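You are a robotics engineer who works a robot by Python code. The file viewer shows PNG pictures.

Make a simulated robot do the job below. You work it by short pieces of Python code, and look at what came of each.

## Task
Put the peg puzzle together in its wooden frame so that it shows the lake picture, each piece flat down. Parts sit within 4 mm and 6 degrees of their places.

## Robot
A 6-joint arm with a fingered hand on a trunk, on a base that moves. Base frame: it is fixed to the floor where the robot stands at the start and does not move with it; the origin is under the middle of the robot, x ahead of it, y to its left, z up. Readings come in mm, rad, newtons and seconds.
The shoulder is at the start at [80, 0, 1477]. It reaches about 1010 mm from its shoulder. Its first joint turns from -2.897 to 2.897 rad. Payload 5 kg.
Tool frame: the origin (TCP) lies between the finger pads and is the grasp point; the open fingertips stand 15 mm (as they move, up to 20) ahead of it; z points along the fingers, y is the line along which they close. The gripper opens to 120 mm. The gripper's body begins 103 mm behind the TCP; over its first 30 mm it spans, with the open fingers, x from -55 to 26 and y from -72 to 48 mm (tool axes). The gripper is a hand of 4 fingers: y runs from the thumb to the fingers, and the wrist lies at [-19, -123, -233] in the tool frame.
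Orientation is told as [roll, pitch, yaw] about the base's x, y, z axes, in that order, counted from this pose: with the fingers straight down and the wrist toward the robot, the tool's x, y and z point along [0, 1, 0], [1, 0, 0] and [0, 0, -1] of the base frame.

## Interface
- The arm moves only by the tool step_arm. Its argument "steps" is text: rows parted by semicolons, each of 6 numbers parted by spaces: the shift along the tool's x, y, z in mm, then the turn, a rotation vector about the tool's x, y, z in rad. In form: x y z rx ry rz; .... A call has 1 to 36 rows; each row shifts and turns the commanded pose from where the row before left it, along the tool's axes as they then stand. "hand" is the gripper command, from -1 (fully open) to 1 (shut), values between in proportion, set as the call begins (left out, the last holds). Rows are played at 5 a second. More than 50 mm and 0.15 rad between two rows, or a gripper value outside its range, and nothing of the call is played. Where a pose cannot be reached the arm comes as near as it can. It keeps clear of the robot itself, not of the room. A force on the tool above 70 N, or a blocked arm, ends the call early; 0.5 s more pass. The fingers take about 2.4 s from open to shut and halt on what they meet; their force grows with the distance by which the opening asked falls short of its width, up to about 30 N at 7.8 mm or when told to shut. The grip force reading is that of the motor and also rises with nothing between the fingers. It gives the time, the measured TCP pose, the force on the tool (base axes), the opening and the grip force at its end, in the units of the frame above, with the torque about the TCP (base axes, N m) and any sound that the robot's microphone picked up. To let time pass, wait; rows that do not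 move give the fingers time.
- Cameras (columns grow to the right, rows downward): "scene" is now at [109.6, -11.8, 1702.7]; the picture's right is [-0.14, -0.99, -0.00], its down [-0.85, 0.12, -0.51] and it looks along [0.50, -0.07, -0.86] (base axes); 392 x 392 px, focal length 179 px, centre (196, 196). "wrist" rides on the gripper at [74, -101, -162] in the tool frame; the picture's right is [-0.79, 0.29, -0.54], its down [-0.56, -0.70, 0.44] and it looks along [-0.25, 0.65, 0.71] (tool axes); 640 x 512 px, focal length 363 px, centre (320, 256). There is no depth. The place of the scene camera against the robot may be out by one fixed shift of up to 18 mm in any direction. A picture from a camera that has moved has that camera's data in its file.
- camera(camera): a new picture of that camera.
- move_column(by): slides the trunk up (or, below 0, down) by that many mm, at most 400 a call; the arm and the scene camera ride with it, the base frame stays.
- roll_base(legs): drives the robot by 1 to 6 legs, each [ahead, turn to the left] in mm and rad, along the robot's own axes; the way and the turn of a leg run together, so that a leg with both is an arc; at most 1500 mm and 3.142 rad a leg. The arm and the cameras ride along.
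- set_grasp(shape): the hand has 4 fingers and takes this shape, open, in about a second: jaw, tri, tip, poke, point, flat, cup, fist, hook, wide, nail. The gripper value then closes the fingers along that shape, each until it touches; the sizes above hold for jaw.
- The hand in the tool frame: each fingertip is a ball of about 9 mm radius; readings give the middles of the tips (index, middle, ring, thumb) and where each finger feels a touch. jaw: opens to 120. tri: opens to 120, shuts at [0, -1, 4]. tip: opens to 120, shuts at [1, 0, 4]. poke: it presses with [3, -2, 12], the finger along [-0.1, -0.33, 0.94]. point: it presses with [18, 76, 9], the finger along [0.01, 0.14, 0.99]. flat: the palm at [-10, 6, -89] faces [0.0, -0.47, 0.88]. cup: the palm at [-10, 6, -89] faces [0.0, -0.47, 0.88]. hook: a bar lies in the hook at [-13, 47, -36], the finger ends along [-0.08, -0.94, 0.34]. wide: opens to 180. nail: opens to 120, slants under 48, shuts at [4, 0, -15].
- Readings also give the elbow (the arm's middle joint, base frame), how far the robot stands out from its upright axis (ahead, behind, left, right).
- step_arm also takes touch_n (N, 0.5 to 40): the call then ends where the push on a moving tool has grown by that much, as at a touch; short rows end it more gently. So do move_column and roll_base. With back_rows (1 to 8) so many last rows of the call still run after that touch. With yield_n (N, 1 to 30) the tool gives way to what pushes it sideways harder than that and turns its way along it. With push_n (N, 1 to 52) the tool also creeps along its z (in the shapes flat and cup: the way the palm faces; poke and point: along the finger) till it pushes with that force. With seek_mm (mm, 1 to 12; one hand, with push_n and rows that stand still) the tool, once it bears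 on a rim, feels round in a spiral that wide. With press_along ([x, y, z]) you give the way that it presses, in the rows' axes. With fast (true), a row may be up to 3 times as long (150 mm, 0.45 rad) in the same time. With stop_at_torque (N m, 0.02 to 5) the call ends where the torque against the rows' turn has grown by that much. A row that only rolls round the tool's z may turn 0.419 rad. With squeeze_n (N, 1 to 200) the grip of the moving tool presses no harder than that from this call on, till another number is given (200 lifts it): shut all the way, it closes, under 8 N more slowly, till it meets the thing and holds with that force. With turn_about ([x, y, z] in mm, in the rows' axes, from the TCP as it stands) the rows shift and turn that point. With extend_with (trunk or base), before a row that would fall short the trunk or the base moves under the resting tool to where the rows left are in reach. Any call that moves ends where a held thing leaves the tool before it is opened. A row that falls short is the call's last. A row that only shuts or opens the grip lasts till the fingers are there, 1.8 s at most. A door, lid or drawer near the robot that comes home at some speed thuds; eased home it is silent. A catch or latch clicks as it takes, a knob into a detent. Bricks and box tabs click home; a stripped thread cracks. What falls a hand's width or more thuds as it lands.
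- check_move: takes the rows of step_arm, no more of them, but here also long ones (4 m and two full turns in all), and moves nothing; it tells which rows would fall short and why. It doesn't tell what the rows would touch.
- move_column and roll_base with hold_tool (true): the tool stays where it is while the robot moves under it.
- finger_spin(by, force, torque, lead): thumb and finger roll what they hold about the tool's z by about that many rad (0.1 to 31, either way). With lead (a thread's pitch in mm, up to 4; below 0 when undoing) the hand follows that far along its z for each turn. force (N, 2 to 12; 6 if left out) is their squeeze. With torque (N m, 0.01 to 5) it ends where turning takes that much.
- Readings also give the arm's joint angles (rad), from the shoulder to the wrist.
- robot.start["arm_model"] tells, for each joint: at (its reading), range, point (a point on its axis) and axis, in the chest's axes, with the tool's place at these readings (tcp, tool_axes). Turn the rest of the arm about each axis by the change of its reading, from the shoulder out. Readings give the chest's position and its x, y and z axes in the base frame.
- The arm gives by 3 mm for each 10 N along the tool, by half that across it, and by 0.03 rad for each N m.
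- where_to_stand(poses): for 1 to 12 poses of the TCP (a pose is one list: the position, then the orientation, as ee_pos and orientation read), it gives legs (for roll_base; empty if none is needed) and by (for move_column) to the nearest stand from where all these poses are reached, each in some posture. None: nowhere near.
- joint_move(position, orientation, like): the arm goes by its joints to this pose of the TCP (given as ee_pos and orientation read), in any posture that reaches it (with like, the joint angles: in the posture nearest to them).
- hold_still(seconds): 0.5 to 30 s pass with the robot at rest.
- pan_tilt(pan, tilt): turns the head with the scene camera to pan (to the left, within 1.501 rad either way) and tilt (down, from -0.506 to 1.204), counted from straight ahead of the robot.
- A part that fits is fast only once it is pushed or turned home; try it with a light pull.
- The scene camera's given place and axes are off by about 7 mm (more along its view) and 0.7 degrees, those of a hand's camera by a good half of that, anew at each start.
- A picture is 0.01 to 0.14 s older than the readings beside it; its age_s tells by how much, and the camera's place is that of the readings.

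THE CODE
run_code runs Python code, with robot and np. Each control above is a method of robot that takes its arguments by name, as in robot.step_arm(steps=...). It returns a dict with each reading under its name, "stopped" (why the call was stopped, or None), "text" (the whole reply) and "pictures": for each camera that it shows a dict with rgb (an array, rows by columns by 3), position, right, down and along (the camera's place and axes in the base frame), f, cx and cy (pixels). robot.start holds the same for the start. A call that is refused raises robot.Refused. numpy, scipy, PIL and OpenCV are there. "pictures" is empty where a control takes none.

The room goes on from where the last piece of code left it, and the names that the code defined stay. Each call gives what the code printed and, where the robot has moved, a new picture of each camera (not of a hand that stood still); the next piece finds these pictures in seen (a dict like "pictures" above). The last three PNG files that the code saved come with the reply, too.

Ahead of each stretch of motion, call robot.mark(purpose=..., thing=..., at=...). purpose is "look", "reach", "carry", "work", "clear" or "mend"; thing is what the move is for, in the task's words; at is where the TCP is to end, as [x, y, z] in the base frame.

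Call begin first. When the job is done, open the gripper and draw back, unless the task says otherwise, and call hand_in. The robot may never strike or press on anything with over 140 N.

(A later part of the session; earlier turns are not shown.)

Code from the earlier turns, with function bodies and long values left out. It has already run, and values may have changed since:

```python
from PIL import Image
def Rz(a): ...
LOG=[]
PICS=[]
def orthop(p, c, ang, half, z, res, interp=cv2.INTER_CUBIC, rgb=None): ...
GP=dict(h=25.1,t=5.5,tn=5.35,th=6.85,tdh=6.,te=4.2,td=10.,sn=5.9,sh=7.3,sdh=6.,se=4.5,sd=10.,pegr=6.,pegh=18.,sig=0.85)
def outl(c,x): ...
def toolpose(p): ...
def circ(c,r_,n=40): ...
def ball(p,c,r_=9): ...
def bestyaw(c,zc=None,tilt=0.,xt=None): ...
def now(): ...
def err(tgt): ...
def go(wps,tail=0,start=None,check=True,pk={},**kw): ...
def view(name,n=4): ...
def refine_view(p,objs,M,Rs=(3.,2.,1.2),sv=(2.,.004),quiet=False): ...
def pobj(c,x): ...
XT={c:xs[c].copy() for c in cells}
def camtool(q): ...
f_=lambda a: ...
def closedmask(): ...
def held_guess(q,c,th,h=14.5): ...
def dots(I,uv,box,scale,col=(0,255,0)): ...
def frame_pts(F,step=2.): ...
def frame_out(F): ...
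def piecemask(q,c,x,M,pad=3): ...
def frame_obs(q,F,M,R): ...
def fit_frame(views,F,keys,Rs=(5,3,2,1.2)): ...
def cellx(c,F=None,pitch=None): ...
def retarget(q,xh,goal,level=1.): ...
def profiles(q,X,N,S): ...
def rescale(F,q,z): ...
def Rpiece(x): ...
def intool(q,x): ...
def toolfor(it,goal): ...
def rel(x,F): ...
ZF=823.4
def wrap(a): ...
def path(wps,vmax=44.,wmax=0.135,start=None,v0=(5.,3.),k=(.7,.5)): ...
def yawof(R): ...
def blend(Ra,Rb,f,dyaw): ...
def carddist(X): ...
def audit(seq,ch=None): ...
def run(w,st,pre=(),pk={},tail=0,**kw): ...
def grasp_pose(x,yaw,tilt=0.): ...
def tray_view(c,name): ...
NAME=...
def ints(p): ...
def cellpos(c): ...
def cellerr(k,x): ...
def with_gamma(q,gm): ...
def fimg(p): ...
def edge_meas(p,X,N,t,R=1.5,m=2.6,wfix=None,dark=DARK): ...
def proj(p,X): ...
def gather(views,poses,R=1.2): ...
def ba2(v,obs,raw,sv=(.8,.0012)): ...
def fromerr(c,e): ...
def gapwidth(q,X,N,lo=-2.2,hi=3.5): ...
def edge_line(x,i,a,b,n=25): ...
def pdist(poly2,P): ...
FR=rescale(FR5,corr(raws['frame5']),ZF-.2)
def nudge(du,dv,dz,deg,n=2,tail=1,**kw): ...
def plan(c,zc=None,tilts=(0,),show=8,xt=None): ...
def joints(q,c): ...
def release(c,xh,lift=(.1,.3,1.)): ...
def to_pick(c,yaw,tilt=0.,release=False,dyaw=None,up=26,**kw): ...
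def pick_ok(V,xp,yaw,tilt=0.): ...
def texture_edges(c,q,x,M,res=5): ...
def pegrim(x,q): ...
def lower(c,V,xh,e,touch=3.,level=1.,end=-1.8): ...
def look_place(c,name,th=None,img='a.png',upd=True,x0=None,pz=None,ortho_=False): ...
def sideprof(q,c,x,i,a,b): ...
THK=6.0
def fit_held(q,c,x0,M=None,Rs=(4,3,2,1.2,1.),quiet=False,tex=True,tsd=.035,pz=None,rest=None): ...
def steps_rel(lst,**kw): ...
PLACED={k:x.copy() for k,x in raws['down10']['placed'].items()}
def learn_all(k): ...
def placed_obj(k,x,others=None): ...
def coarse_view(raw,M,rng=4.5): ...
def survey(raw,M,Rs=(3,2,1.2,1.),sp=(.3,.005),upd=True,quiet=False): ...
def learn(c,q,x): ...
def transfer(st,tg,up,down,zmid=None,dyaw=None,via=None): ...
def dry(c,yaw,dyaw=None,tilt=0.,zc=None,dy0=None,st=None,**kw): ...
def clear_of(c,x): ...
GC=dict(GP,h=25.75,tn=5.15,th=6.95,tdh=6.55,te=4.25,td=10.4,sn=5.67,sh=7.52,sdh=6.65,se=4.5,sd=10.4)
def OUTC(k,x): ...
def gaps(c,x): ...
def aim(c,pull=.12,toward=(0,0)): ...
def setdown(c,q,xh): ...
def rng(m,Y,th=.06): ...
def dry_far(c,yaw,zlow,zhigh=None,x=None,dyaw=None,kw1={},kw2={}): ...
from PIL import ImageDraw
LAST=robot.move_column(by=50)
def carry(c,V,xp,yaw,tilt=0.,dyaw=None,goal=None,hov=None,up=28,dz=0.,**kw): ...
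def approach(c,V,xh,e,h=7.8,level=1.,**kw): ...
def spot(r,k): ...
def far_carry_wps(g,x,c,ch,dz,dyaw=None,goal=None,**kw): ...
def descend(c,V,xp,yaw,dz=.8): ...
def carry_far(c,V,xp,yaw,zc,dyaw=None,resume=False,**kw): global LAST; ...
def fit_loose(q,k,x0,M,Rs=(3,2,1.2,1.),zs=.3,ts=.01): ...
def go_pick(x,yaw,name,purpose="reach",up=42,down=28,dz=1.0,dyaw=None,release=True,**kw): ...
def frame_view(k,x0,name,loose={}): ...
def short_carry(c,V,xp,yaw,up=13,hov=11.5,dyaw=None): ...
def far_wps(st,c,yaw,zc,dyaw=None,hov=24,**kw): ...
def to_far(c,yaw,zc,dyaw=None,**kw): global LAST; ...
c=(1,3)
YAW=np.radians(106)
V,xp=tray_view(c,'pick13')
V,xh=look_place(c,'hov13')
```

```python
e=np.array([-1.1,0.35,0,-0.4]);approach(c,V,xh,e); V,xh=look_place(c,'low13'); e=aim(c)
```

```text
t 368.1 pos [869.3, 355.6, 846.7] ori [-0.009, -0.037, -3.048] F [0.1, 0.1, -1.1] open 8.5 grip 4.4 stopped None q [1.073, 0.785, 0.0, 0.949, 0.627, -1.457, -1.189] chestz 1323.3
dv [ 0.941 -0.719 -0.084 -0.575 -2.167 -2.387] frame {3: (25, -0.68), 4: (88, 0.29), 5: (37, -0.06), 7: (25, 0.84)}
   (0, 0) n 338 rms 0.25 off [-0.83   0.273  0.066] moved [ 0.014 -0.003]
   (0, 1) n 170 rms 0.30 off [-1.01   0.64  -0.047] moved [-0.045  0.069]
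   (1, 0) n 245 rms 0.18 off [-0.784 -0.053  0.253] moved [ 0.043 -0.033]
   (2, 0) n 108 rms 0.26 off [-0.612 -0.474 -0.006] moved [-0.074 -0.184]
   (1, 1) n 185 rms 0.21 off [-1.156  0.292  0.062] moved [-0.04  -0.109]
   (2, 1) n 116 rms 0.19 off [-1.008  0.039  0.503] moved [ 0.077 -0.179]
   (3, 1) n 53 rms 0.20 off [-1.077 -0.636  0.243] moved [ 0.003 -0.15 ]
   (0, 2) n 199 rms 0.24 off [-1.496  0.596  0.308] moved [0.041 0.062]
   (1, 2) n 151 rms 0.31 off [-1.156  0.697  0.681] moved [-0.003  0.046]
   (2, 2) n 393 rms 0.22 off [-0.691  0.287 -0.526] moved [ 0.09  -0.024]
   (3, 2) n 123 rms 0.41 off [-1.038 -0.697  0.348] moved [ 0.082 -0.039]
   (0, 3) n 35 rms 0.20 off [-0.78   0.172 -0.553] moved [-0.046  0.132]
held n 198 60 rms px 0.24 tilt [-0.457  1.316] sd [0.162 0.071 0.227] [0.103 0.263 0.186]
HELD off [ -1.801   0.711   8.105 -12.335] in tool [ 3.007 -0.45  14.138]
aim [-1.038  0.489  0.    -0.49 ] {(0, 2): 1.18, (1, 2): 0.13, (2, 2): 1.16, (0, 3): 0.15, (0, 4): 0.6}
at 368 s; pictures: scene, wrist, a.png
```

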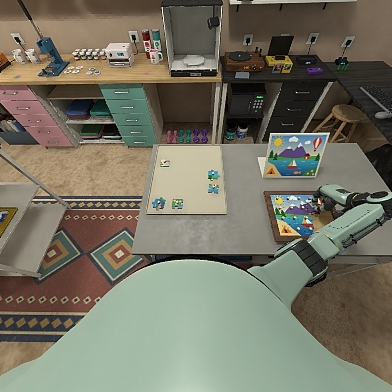

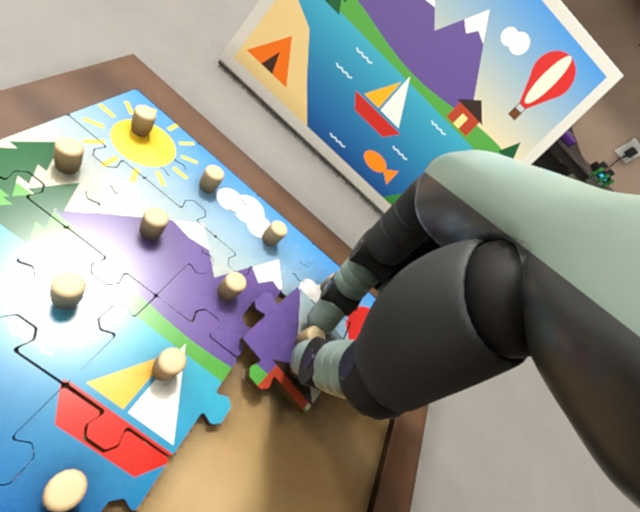

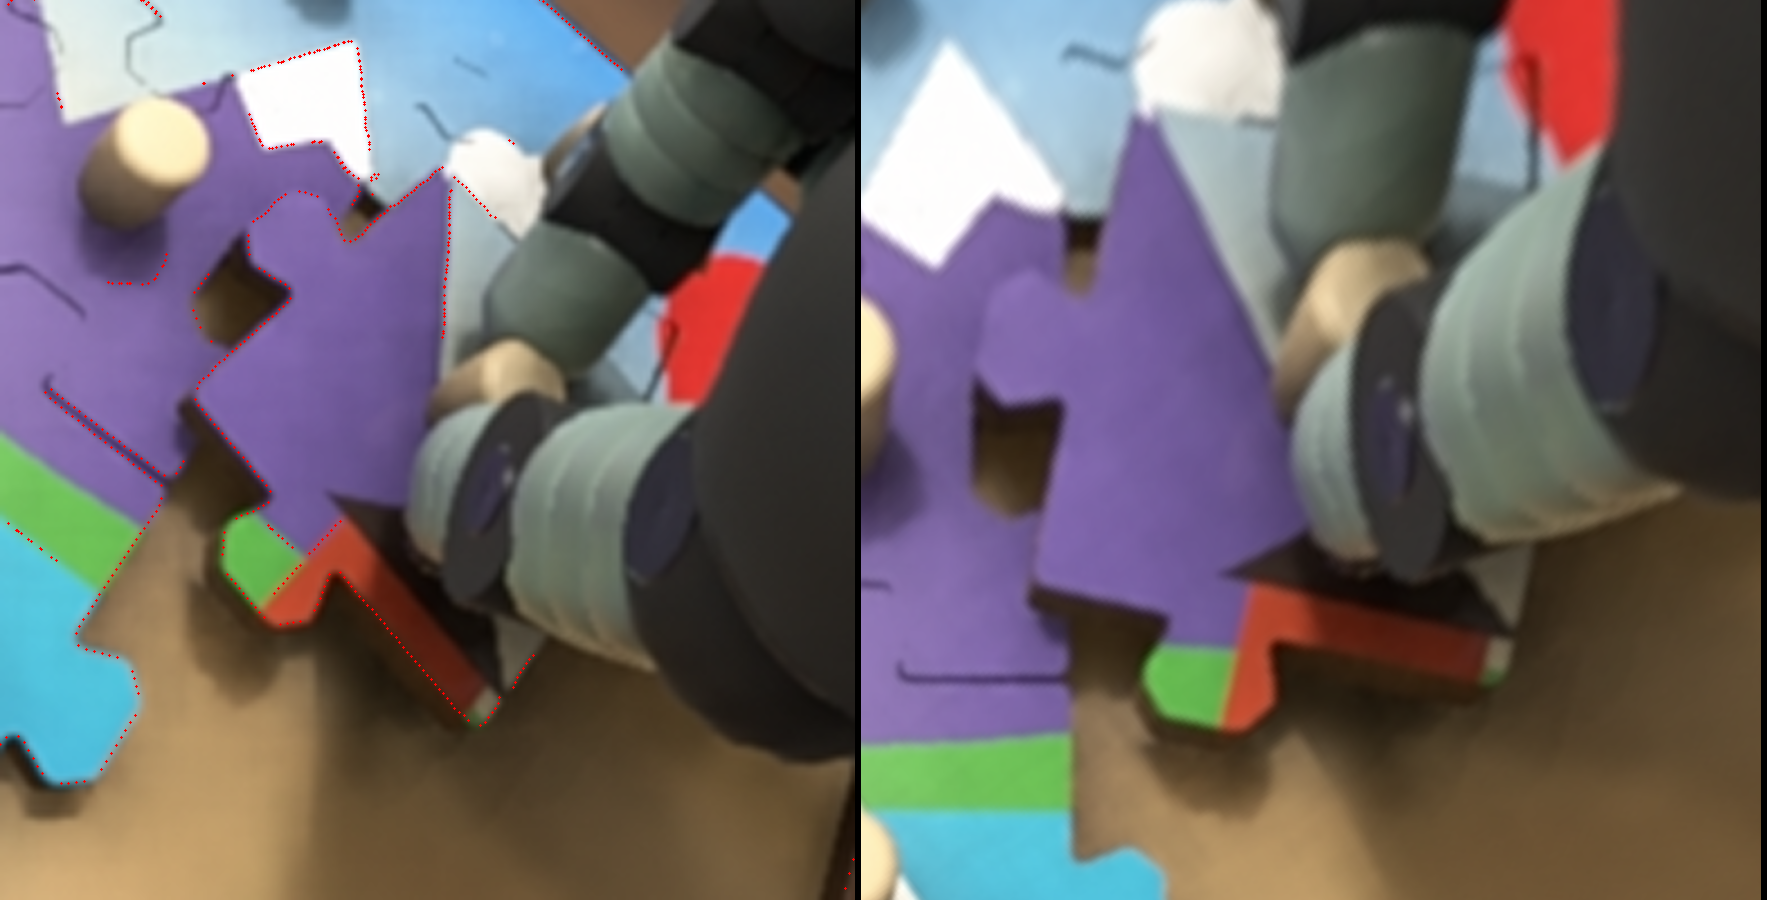

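```python
print(LAST['fingertips'],LOG[-2]['fingertips'])
e=np.array([-1.05,0.42,0,-0.4])
audit([retarget(V,xh,fromerr(c,[e[0],e[1],h,e[3]]),1) for h in (7.8,-1.8)])
approach(c,V,xh,e,h=8.2); V,xh=look_place(c,'low13b'); e=aim(c)
```

```text
[[2.7, 12.2, 4.5], [-11.8, -3.2, -67.7], [-33.1, -4.4, -76.8], [1.9, -14.1, 2.9]] [[3.0, 11.8, 4.9], [-10.1, -2.1, -69.1], [-34.0, -4.6, -78.0], [-0.9, -13.0, 3.0]]
rows 2 margin 0.08 q5 1.50 D 730 elbow z 1099 card 140 max dq 0.04
t 369.9 pos [868.8, 355.2, 847.1] ori [-0.013, -0.016, -2.839] F [-0.2, -0.3, -0.1] open 4.7 grip 5.3 stopped None q [1.07, 0.897, 0.0, 0.74, 0.644, -1.506, -1.412] chestz 1323.3
dv [ 1.681  0.546  0.527 -1.22  -0.249 -1.885] frame {3: (29, -0.81), 4: (78, 0.33), 5: (54, -0.17), 7: (30, 0.96)}
   (0, 0) n 336 rms 0.26 off [-0.804  0.305  0.04 ] moved [-0.031  0.027]
   (0, 1) n 166 rms 0.35 off [-1.006  0.697  0.022] moved [-0.057  0.007]
   (1, 0) n 300 rms 0.25 off [-0.775 -0.087  0.185] moved [0.034 0.008]
   (2, 0) n 208 rms 0.26 off [-0.564 -0.549  0.17 ] moved [0.076 0.045]
   (1, 1) n 183 rms 0.27 off [-1.153  0.256  0.001] moved [0.036 0.002]
   (2, 1) n 106 rms 0.21 off [-1.011  0.044  0.476] moved [-0.005 -0.003]
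   (3, 1) n 63 rms 0.16 off [-1.219 -0.749  0.11 ] moved [ 0.108 -0.146]
   (0, 2) n 190 rms 0.34 off [-1.592  0.692  0.422] moved [-0.099 -0.092]
   (1, 2) n 141 rms 0.34 off [-1.264  0.722  0.735] moved [-0.029 -0.106]
   (2, 2) n 285 rms 0.28 off [-0.752  0.212 -0.577] moved [ 0.072 -0.064]
   (3, 2) n 161 rms 0.41 off [-1.16  -0.769  0.296] moved [ 0.067 -0.125]
   (0, 3) n 9 rms 0.03 off [-0.78   0.2   -0.561] moved [-0.027  0.001]
held n 177 62 rms px 0.21 tilt [0.586 0.019] sd [0.178 0.058 0.245] [0.115 0.27  0.207]
HELD off [-0.688 -0.231  7.783  7.267] in tool [ 1.905 -1.059 14.949]
aim [-1.095  0.519  0.    -0.553] {(0, 2): 1.23, (1, 2): 0.14, (2, 2): 1.31, (0, 3): 0.17, (0, 4): 0.63}
at 370 s; pictures: scene, wrist, a.png
```

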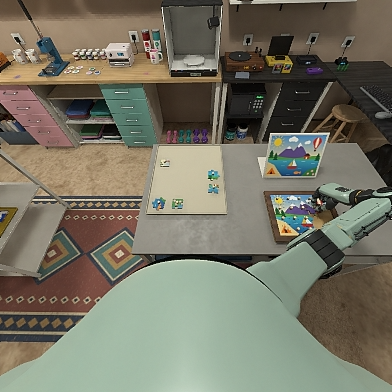

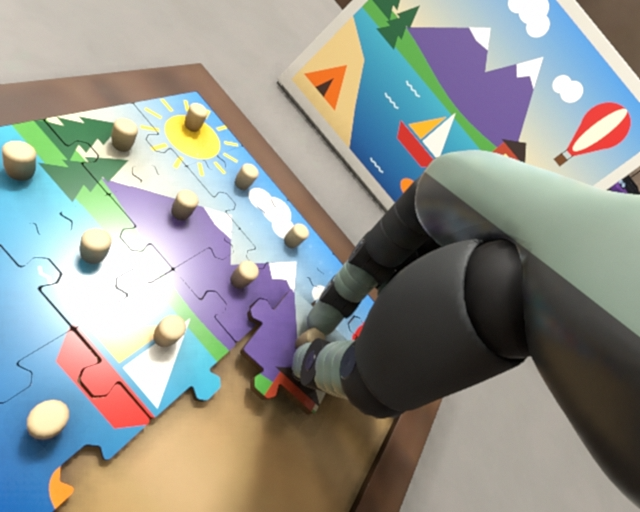

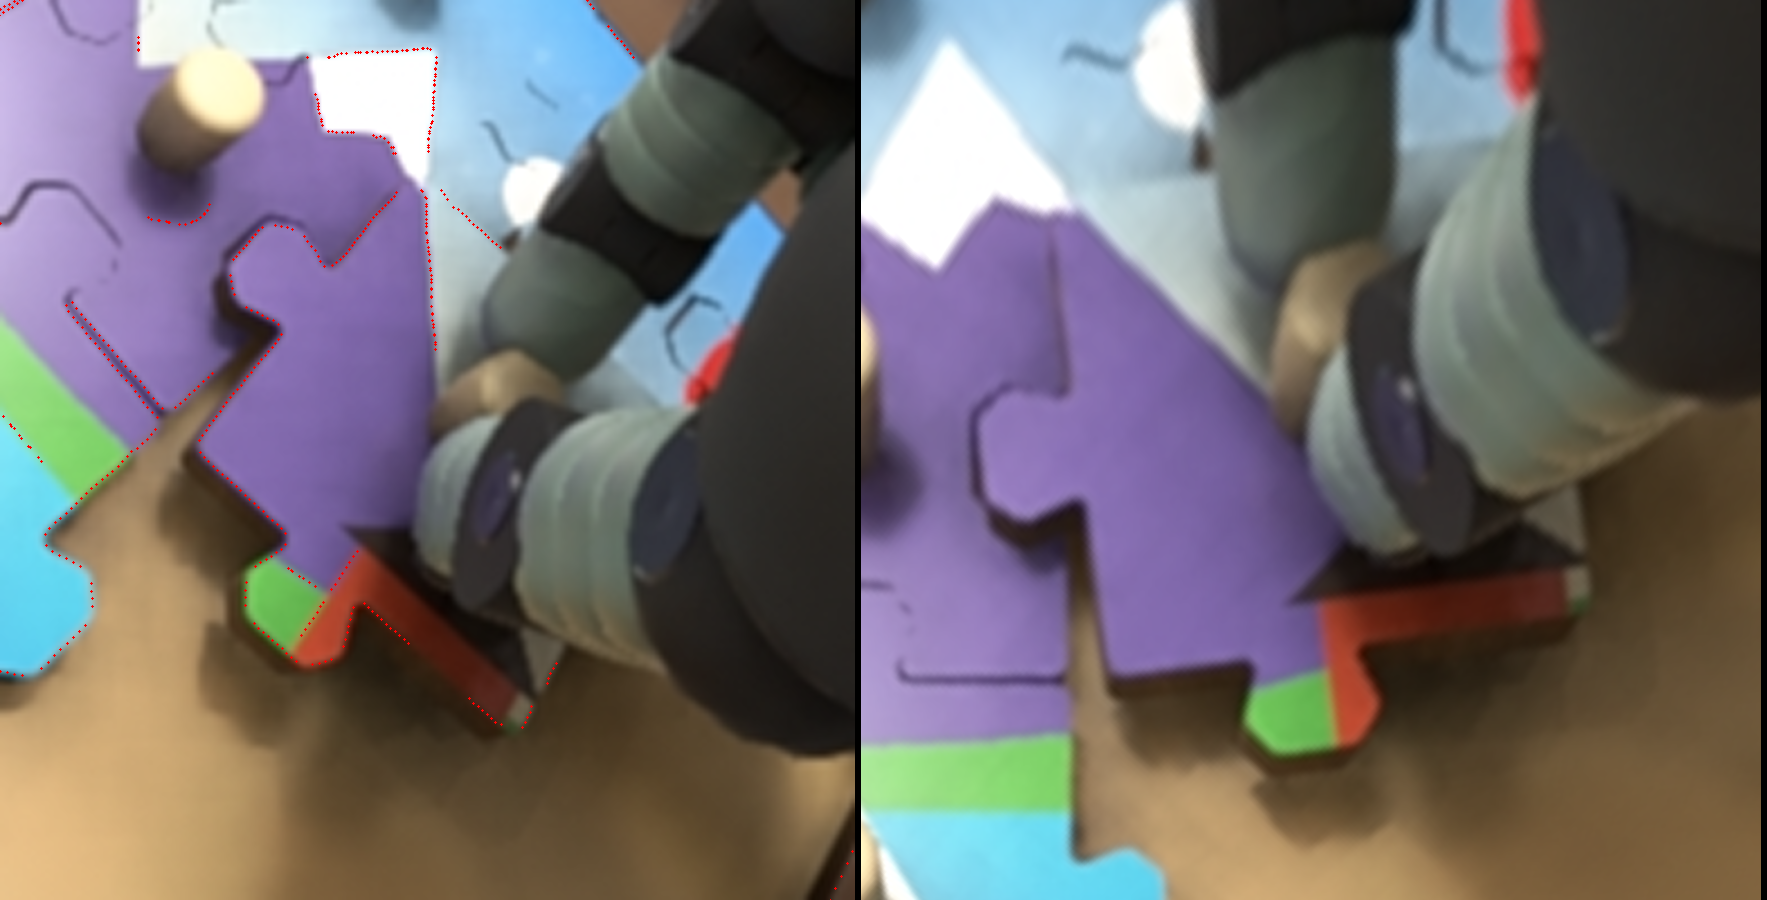

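```python
print(LAST['fingertips'],LAST['touch'])
e=np.array([-1.08,0.45,0,-0.45]);approach(c,V,xh,e,h=7.6); V,xh=look_place(c,'low13c'); print(LAST['fingertips'],LAST['touch'])
```

```text
[[2.7, 12.2, 4.5], [-11.8, -3.2, -67.7], [-32.3, -6.2, -75.2], [0.1, -13.1, 4.0]] [[2.1, 5.0, 5.1], None, None, [2.1, -6.4, 3.9]]
t 371.8 pos [868.8, 355.9, 846.9] ori [-0.01, -0.018, -2.966] F [0.6, 0.0, -0.4] open 4.7 grip 4.6 stopped None q [1.07, 0.833, 0.0, 0.871, 0.627, -1.484, -1.269] chestz 1323.3
dv [ 0.571  0.604 -0.9    0.407 -2.087 -2.359] frame {3: (26, -0.71), 4: (84, 0.27), 5: (44, -0.12), 7: (27, 0.87)}
   (0, 0) n 346 rms 0.26 off [-0.828  0.264  0.087] moved [ 0.04  -0.025]
   (0, 1) n 180 rms 0.32 off [-1.009  0.678  0.09 ] moved [ 0.019 -0.004]
   (1, 0) n 296 rms 0.23 off [-0.821 -0.093  0.128] moved [ 0.005 -0.047]
   (2, 0) n 172 rms 0.29 off [-0.592 -0.572  0.166] moved [ 0.021 -0.029]
   (1, 1) n 178 rms 0.27 off [-1.199  0.221  0.027] moved [ 0.033 -0.047]
   (2, 1) n 85 rms 0.16 off [-1.142  0.003  0.489] moved [ 0.036 -0.132]
   (3, 1) n 53 rms 0.20 off [-1.288 -0.638  0.054] moved [-0.114 -0.065]
   (0, 2) n 209 rms 0.31 off [-1.548  0.658  0.334] moved [0.035 0.043]
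   (1, 2) n 129 rms 0.36 off [-1.212  0.714  0.897] moved [0.01  0.051]
   (2, 2) n 364 rms 0.26 off [-0.808  0.228 -0.575] moved [-0.018 -0.055]
   (3, 2) n 134 rms 0.44 off [-1.234 -0.742  0.264] moved [-0.029 -0.073]
   (0, 3) n 23 rms 0.12 off [-0.776  0.183 -0.536] moved [0.017 0.003]
held n 159 62 rms px 0.18 tilt [0.15  0.113] sd [0.186 0.084 0.266] [0.137 0.284 0.229]
HELD off [-0.942  0.418  8.798  0.04 ] in tool [ 2.066 -1.233 14.599]
[[2.7, 12.2, 4.5], [-11.8, -3.2, -67.7], [-32.3, -6.2, -75.2], [0.1, -13.1, 4.0]] [[1.7, 5.2, 4.7], None, None, [2.1, -6.8, 3.8]]
at 372 s; pictures: scene, wrist, a.png
```

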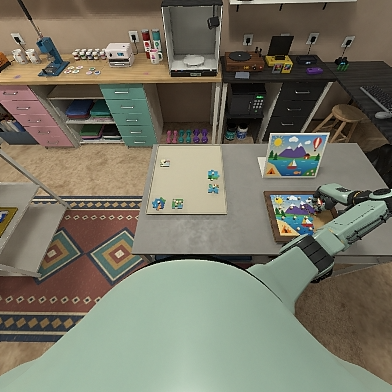

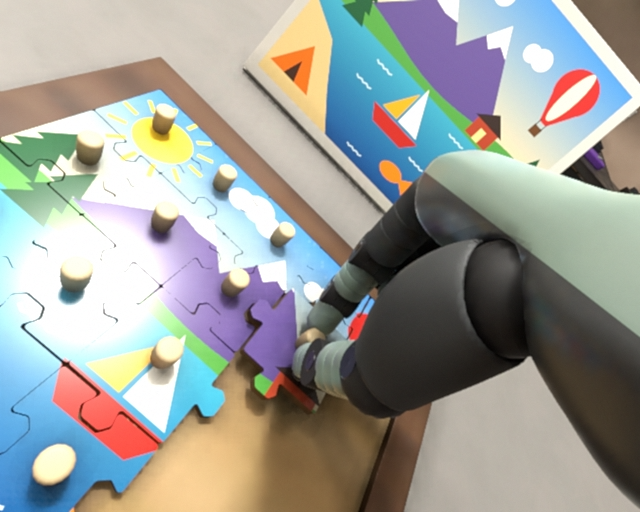

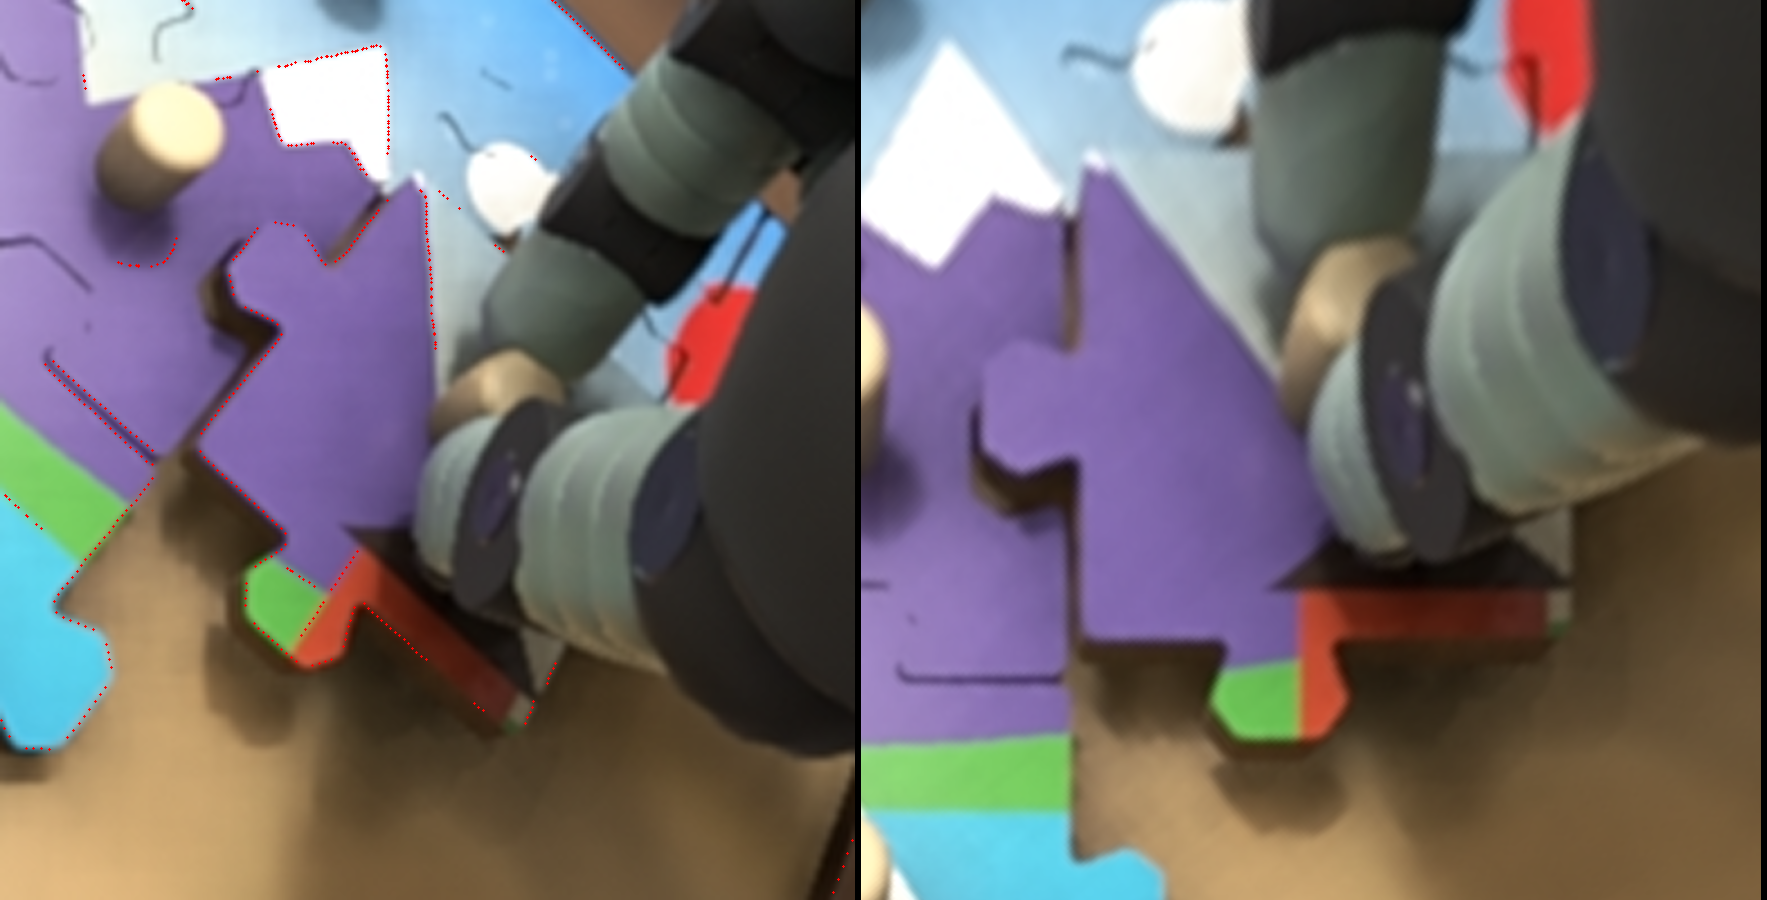

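```python
e=np.array([-1.08,0.42,0,-0.3]);lower(c,V,xh,e,level=0,touch=4.); V,xh=look_place(c,'down13');print(LAST['fingertips'])
```

```text
t 374.1 pos [867.6, 356.3, 841.3] ori [-0.007, -0.021, -2.973] F [0.2, 1.1, 0.5] open 7.9 grip 7.9 stopped stopped in row 9: the force on the tool changed by as much as was asked; the commanded pose now lies on the row's line, as far along as the tool got q [1.07, 0.829, 0.0, 0.859, 0.627, -1.466, -1.269] chestz 1323.3
of 10 rows
dv [ 0.932  0.114  1.052 -0.923 -2.283 -0.759] frame {3: (26, -0.35), 4: (84, -0.02), 5: (43, -0.07), 7: (27, 0.45)}
   (0, 0) n 349 rms 0.26 off [-0.854  0.208  0.076] moved [ 0.055 -0.028]
   (0, 1) n 172 rms 0.29 off [-1.068  0.639  0.12 ] moved [ 0.038 -0.06 ]
   (1, 0) n 292 rms 0.21 off [-0.833 -0.163  0.154] moved [ 0.069 -0.014]
   (2, 0) n 159 rms 0.26 off [-0.578 -0.652  0.16 ] moved [0.081 0.011]
   (1, 1) n 186 rms 0.22 off [-1.227  0.156  0.017] moved [ 0.064 -0.03 ]
   (2, 1) n 95 rms 0.24 off [-1.188 -0.05   0.542] moved [ 0.051 -0.049]
   (3, 1) n 53 rms 0.24 off [-1.298 -0.757  0.083] moved [ 0.118 -0.015]
   (0, 2) n 201 rms 0.26 off [-1.673  1.015  0.359] moved [-0.361 -0.111]
   (1, 2) n 138 rms 0.32 off [-1.077  0.966  0.907] moved [-0.247  0.144]
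   (2, 2) n 375 rms 0.25 off [-0.874  0.177 -0.575] moved [ 0.049 -0.068]
   (3, 2) n 132 rms 0.45 off [-1.288 -0.811  0.264] moved [ 0.066 -0.057]
   (0, 3) n 24 rms 0.19 off [-0.817  0.856 -0.572] moved [-0.674 -0.016]
held n 190 62 rms px 0.19 tilt [-0.109  4.847] sd [0.171 0.082 0.255] [0.127 0.322 0.233]
HELD off [-0.961  1.539  4.363  0.921] in tool [ 1.819 -0.338 13.265]
[[2.0, 11.1, 4.8], [-11.1, -1.8, -68.5], [-32.9, -5.3, -77.5], [1.0, -14.4, 3.7]]
at 374 s; pictures: scene, wrist, a.png
```

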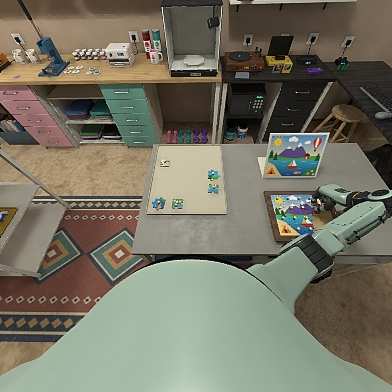

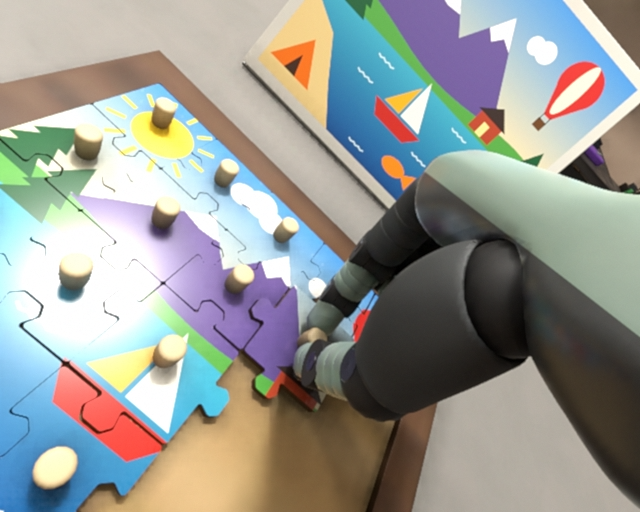

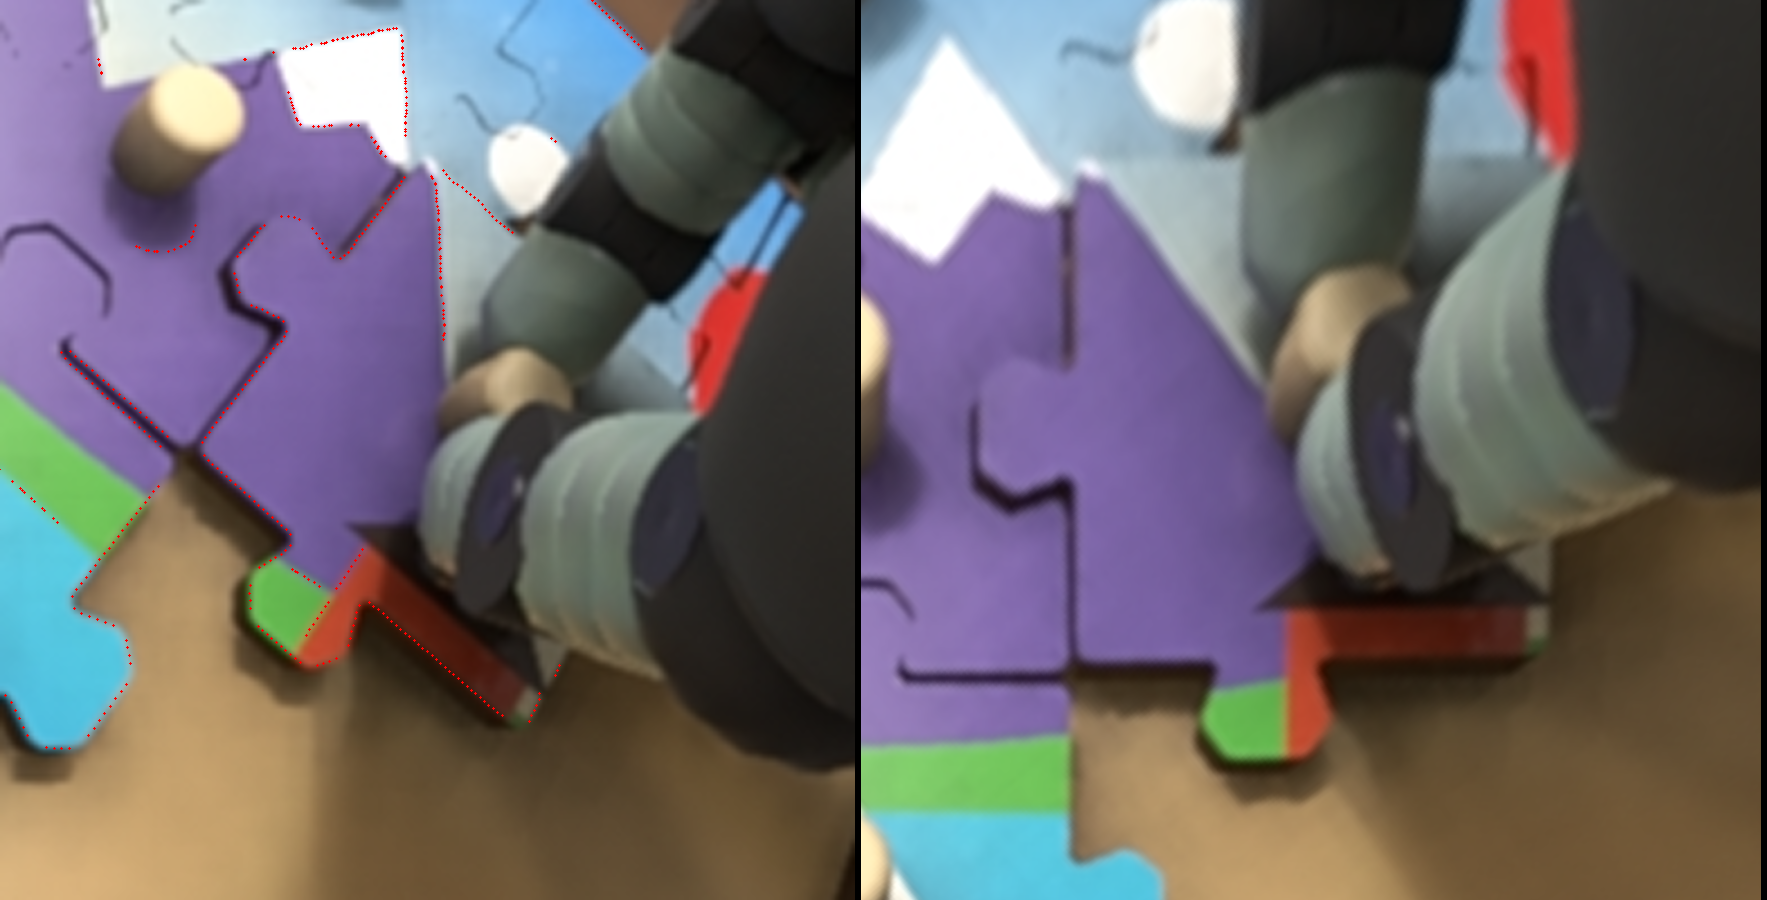

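```python
robot.mark(purpose="mend",thing=NAME[c],at=ints(now()[0]+[1.3,0,-4]))
steps_rel([(0,-.6,0,-.3),(0,-1.2,0,-.6),(0,-1.5,-.3,-.8),(0,-1.5,-1.3,-.8),(0,-1.4,-2.6,-.8),(0,-1.3,-3.8,-.8),(0,-1.2,-4.8,-.8)],touch_n=4.)
V,xh=look_place(c,'down13b');print(LAST['fingertips'])
```

```text
t 376.0 pos [869.2, 356.7, 841.0] ori [-0.003, -0.023, -2.993] F [-0.1, 0.5, 2.0] open 6.1 grip 8.4 stopped stopped in row 7: the force on the tool changed by as much as was asked; the commanded pose now lies on the row's line, as far along as the tool got q [1.072, 0.822, 0.0, 0.871, 0.627, -1.463, -1.253] chestz 1323.3
dv [ 0.125  0.204  0.867 -2.214 -3.69  -1.694] frame {3: (26, -0.49), 4: (85, -0.05), 5: (42, -0.03), 7: (26, 0.6)}
   (0, 0) n 349 rms 0.24 off [-0.899  0.199  0.09 ] moved [ 0.007 -0.046]
   (0, 1) n 179 rms 0.31 off [-1.124  0.642  0.087] moved [-0.005 -0.055]
   (1, 0) n 287 rms 0.24 off [-0.918 -0.199  0.141] moved [ 0.033 -0.086]
   (2, 0) n 150 rms 0.27 off [-0.722 -0.662  0.154] moved [ 0.004 -0.144]
   (1, 1) n 193 rms 0.28 off [-1.281  0.076 -0.006] moved [ 0.077 -0.057]
   (2, 1) n 92 rms 0.23 off [-1.214 -0.126  0.468] moved [ 0.074 -0.028]
   (3, 1) n 52 rms 0.22 off [-1.342 -0.768  0.073] moved [ 0.009 -0.045]
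   (0, 2) n 252 rms 0.33 off [-1.66   1.065  0.419] moved [-0.05   0.015]
   (1, 2) n 141 rms 0.28 off [-1.039  1.062  0.955] moved [-0.094  0.042]
   (2, 2) n 369 rms 0.24 off [-0.879  0.095 -0.583] moved [ 0.081 -0.008]
   (3, 2) n 133 rms 0.43 off [-1.297 -0.868  0.259] moved [ 0.057 -0.011]
   (0, 3) n 63 rms 0.15 off [-0.759  2.032 -0.658] moved [-1.173  0.102]
held n 185 62 rms px 0.23 tilt [-0.303  5.576] sd [0.188 0.087 0.284] [0.139 0.358 0.233]
HELD off [-1.136  0.197  4.034 -0.198] in tool [ 2.508  0.    13.108]
[[3.2, 12.1, 4.5], [-11.3, -2.9, -69.2], [-32.9, -5.3, -77.5], [0.4, -13.6, 4.3]]
at 376 s; pictures: scene, wrist, a.png
```

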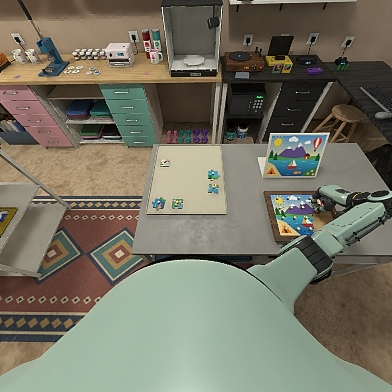

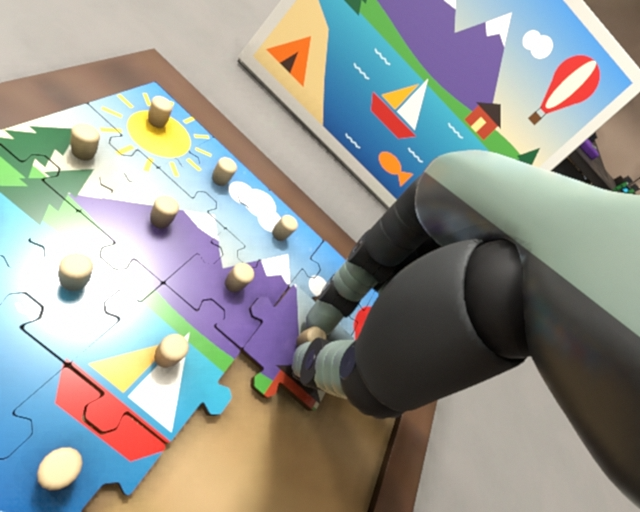

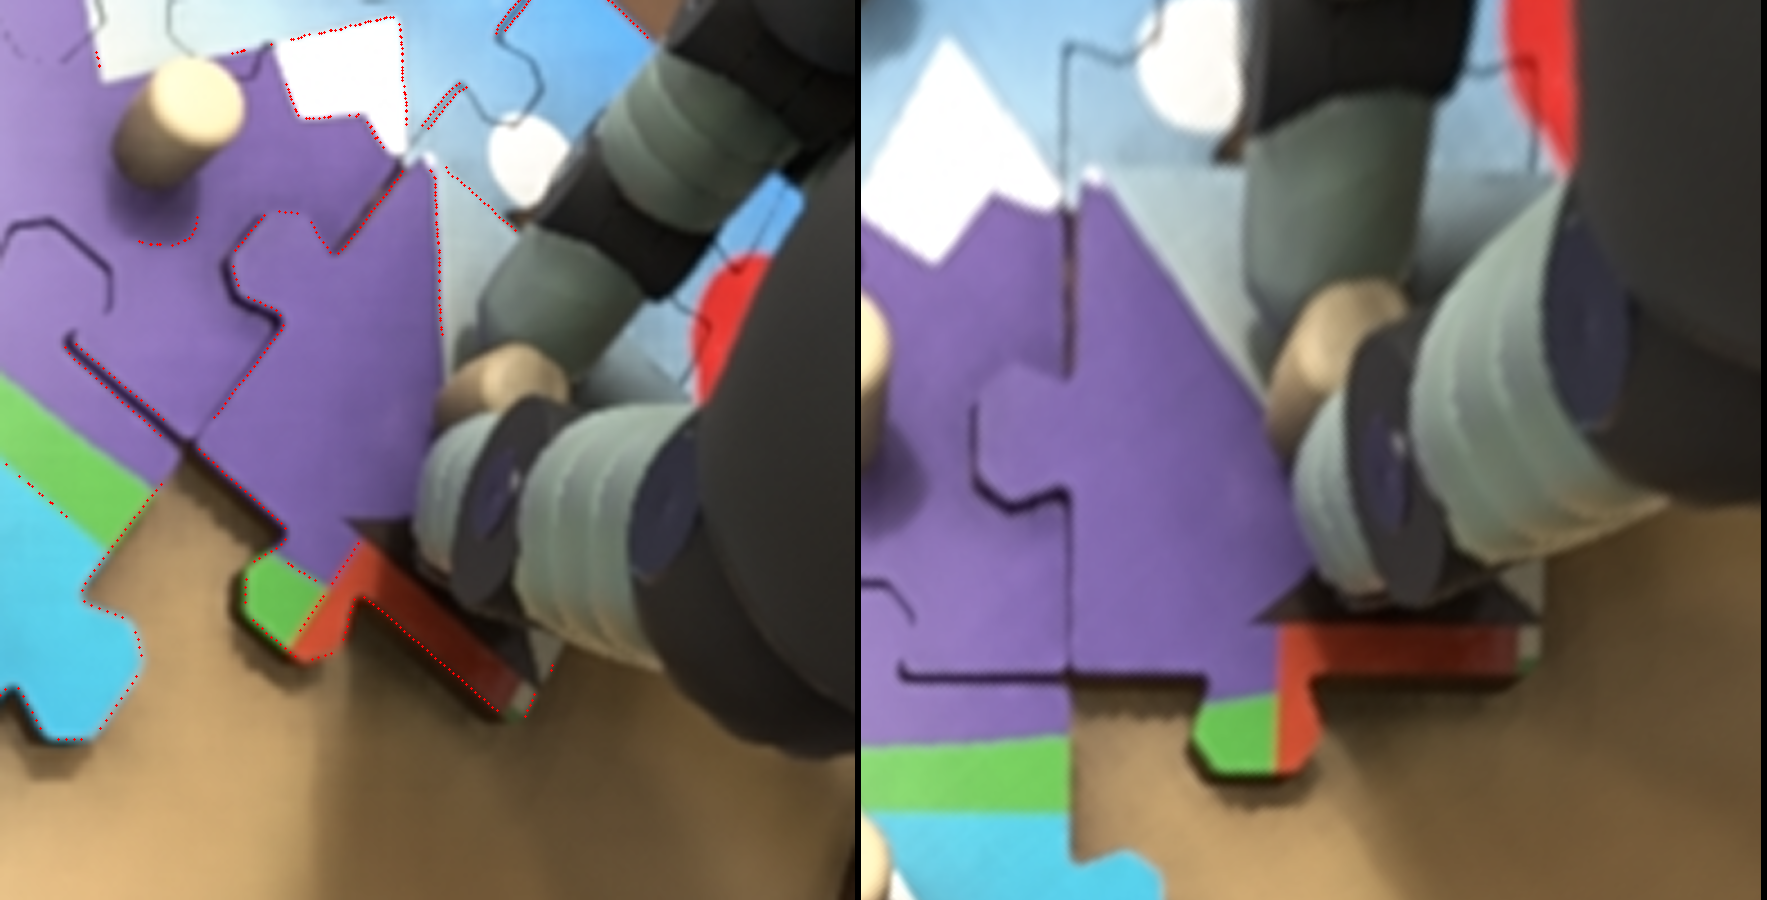

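```python
G=lambda nm:[p for p in PICS if p['name']==nm][-1]
cen=(cellx((0,3))+cellx((1,3)))/2+[-18,0,0,0]
ims=[]
for nm in ('down04','low13','low13c','down13b'):
    q=G(nm)['q'];I=orthop(q,cen,FR['th'],50,ZF,6).copy();im=Image.fromarray(I);d=ImageDraw.Draw(im)
    for k in [(0,2),(0,3),(0,4)]:
        P=OUTC(k,cellx(k))-cen[:2];R=Rz(FR['th'])[:2,:2];L=P@R
        for u,v in L[::1]: d.point([(u+50)*6,(50-v)*6],fill=(255,0,0))
        d.line([((u+50)*6,(50-v)*6) for u,v in L],fill=(255,0,255),width=1) if False else None
    ims.append(np.array(im))
Image.fromarray(np.vstack([np.hstack(ims[:2]),np.hstack(ims[2:])])).save('a.png')
print(GC if not isinstance(GC,dict) else {k:v for k,v in GC.items()},GP)
```

```text
{'h': 25.75, 't': 4.7, 'tn': 5.15, 'th': 6.95, 'tdh': 6.55, 'te': 4.25, 'td': 10.4, 'sn': 5.67, 'sh': 7.52, 'sdh': 6.65, 'se': 4.5, 'sd': 10.4, 'pegr': 6.0, 'pegh': 16.0, 'sig': 0.85} {'h': np.float64(25.91160124152315), 't': 4.7, 'tn': np.float64(5.019752832279741), 'th': np.float64(7.231618519571511), 'tdh': np.float64(6.581919975301739), 'te': np.float64(4.3678156523811955), 'td': np.float64(10.468285676114407), 'sn': np.float64(5.752034521341573), 'sh': np.float64(7.344912097673238), 'sdh': np.float64(6.605382706332284), 'se': np.float64(4.484310019581553), 'sd': np.float64(10.368491897416613), 'pegr': 6.0, 'pegh': 16.0, 'sig': 0.85}
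at 376 s; pictures: a.png
```

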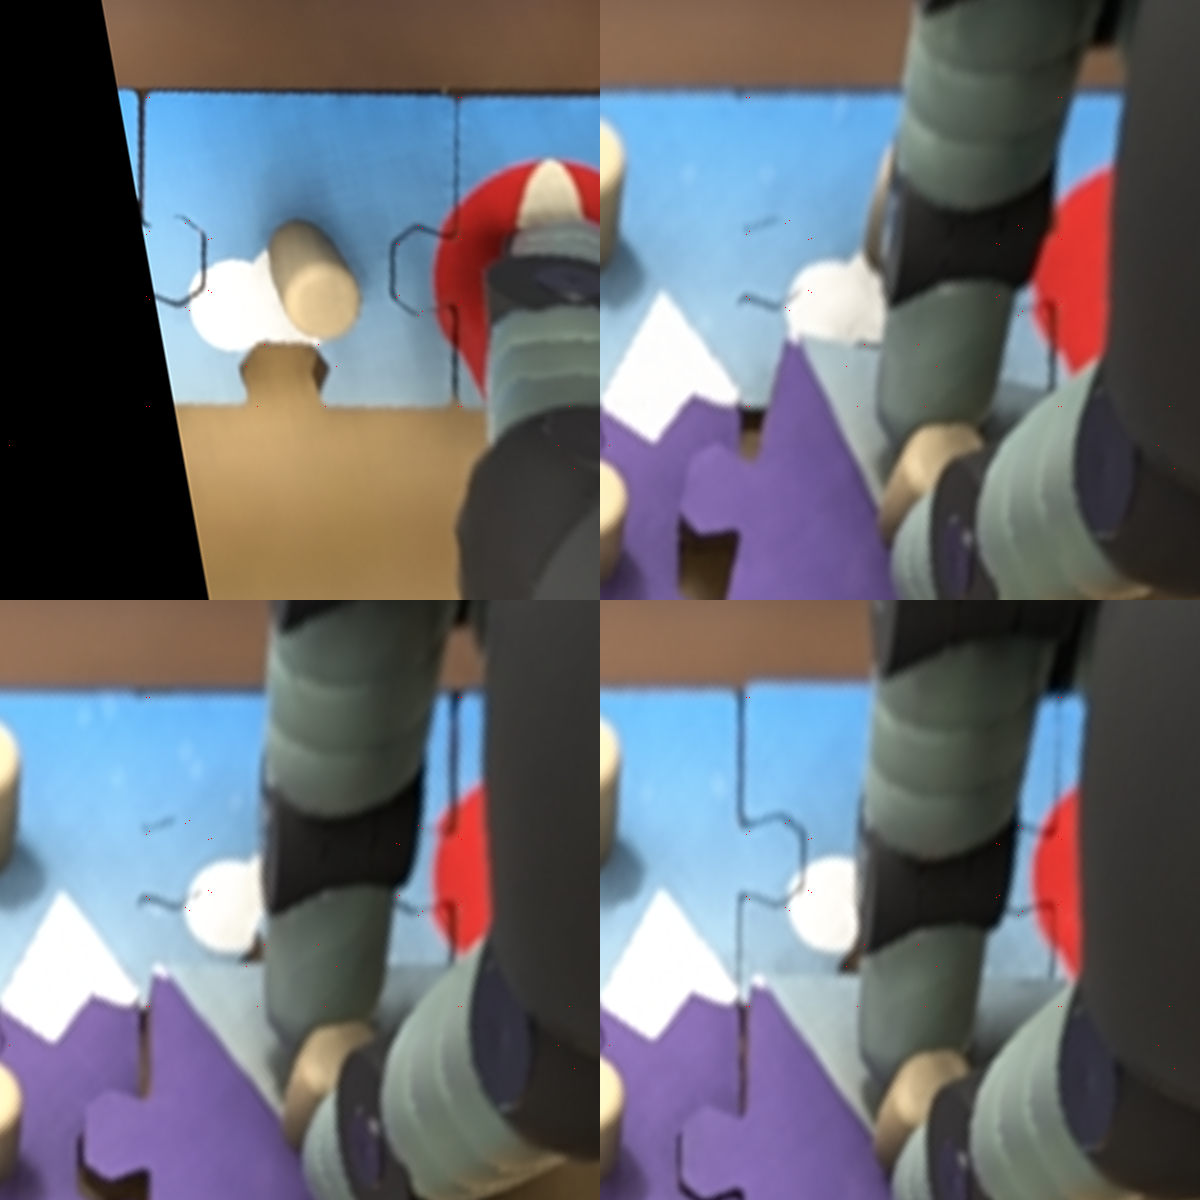

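```python
for L in LOG[-4:]: print(L['time'],L['ft_force'],L['moment'],L['touch'],L['fingertips'][0],L['fingertips'][3])
tp,tR=camtool(V)
def ray(q,u,v): d=q['along']+(u-q['cx'])/q['f']*q['right']+(v-q['cy'])/q['f']*q['down'];return d/np.linalg.norm(d)
o=tR.T@(V['position']-tp)
for u,v in [(322,318),(338,293),(352,275),(368,254),(390,230),(420,200)]:
    d=tR.T@ray(V,u,v);t=(2.5-o[0])/d[0];print((u,v),o+t*d)
for k in [(0,3),(1,2),(0,4),(0,2),(2,2)]: print(k,'peg top in tool',tR.T@(np.r_[cellx(k)[:2],ZF+16]-tp))
print(THK)
```

```text
369.9 [-0.2, -0.3, -0.1] [0.02, -0.02, -0.03] [[2.1, 5.0, 5.1], None, None, [2.1, -6.4, 3.9]] [2.7, 12.2, 4.5] [0.1, -13.1, 4.0]
371.8 [0.6, 0.0, -0.4] [0.0, -0.01, 0.0] [[1.7, 5.2, 4.7], None, None, [2.1, -6.8, 3.8]] [2.7, 12.2, 4.5] [0.1, -13.1, 4.0]
374.1 [0.2, 1.1, 0.5] [-0.01, 0.03, 0.0] [[2.1, 4.5, 5.4], None, None, [1.4, -5.4, 2.7]] [2.0, 11.1, 4.8] [1.0, -14.4, 3.7]
376.0 [-0.1, 0.5, 2.0] [0.03, 0.05, -0.02] [[3.0, 5.1, 6.0], None, None, [2.6, -5.9, 3.3]] [3.2, 12.1, 4.5] [0.4, -13.6, 4.3]
(322, 318) [ 2.5   12.861  1.024]
(338, 293) [ 2.5  26.74 -8.63]
(352, 275) [  2.5    35.225 -18.737]
(368, 254) [  2.5    45.201 -29.959]
(390, 230) [  2.5    53.551 -46.356]
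(420, 200) [  2.5    61.366 -67.595]
(0, 3) peg top in tool [-8.27  50.93   2.241]
(1, 2) peg top in tool [52.482  9.504  1.166]
(0, 4) peg top in tool [-59.365  41.271   2.216]
(0, 2) peg top in tool [42.825 60.588  2.266]
(2, 2) peg top in tool [ 62.138 -41.58    0.065]
6.0
at 376 s; pictures: none, as the robot has not moved
```

```python
PLACED[(0,3)]=fromerr((0,3),[-0.7,0.3,0,-0.5]);PLACED[(0,3)][2]=ZF
steps_rel([(0,0,.9,0),(0,-.1,1.8,0),(0,-.2,2.2,0)])
V,xh=look_place(c,'up13');e=aim(c)
Image.fromarray(orthop(V,cen+[10,0,0,0],FR['th'],55,ZF,9)).save('b.png')
```

```text
t 376.9 pos [870.3, 357.2, 841.4] ori [-0.003, -0.023, -2.993] F [0.4, -0.4, 0.4] open 7.0 grip 4.9 stopped None q [1.072, 0.819, 0.0, 0.88, 0.627, -1.468, -1.25] chestz 1323.3
dv [ 0.417 -1.341  0.152 -0.434 -1.66  -1.225] frame {3: (25, -0.44), 4: (84, 0.12), 5: (42, 0.11), 7: (26, 0.57)}
   (0, 0) n 335 rms 0.25 off [-1.019  0.228  0.133] moved [-0.034 -0.119]
   (0, 1) n 181 rms 0.32 off [-1.254  0.707  0.05 ] moved [-0.07  -0.128]
   (1, 0) n 285 rms 0.20 off [-0.978 -0.195  0.184] moved [-0.006 -0.06 ]
   (2, 0) n 153 rms 0.26 off [-0.732 -0.678  0.17 ] moved [ 0.016 -0.011]
   (1, 1) n 172 rms 0.24 off [-1.29   0.161  0.12 ] moved [-0.085 -0.006]
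   (2, 1) n 78 rms 0.20 off [-1.307 -0.074  0.533] moved [-0.055 -0.092]
   (3, 1) n 52 rms 0.20 off [-1.372 -0.82   0.024] moved [ 0.051 -0.031]
   (0, 2) n 245 rms 0.32 off [-1.213  0.831 -0.355] moved [0.251 0.438]
   (1, 2) n 100 rms 0.30 off [-1.133  0.999  0.502] moved [ 0.059 -0.096]
   (2, 2) n 344 rms 0.24 off [-1.052  0.152 -0.283] moved [-0.064 -0.171]
   (3, 2) n 133 rms 0.42 off [-1.299 -0.845  0.345] moved [-0.023 -0.001]
   (0, 3) n 65 rms 0.14 off [ 0.114  0.17  -0.904] moved [0.161 0.809]
held n 165 62 rms px 0.20 tilt [ 1.43  -0.846] sd [0.191 0.082 0.265] [0.128 0.31  0.22 ]
HELD off [-1.002 -0.501  5.076 -2.246] in tool [ 2.112 -0.66  13.32 ]
aim [-0.691  0.321  0.    -1.401] {(0, 2): 1.84, (1, 2): 0.12, (2, 2): 1.44, (0, 3): 0.13, (0, 4): 0.8}
at 377 s; pictures: scene, wrist, a.png, b.png
```

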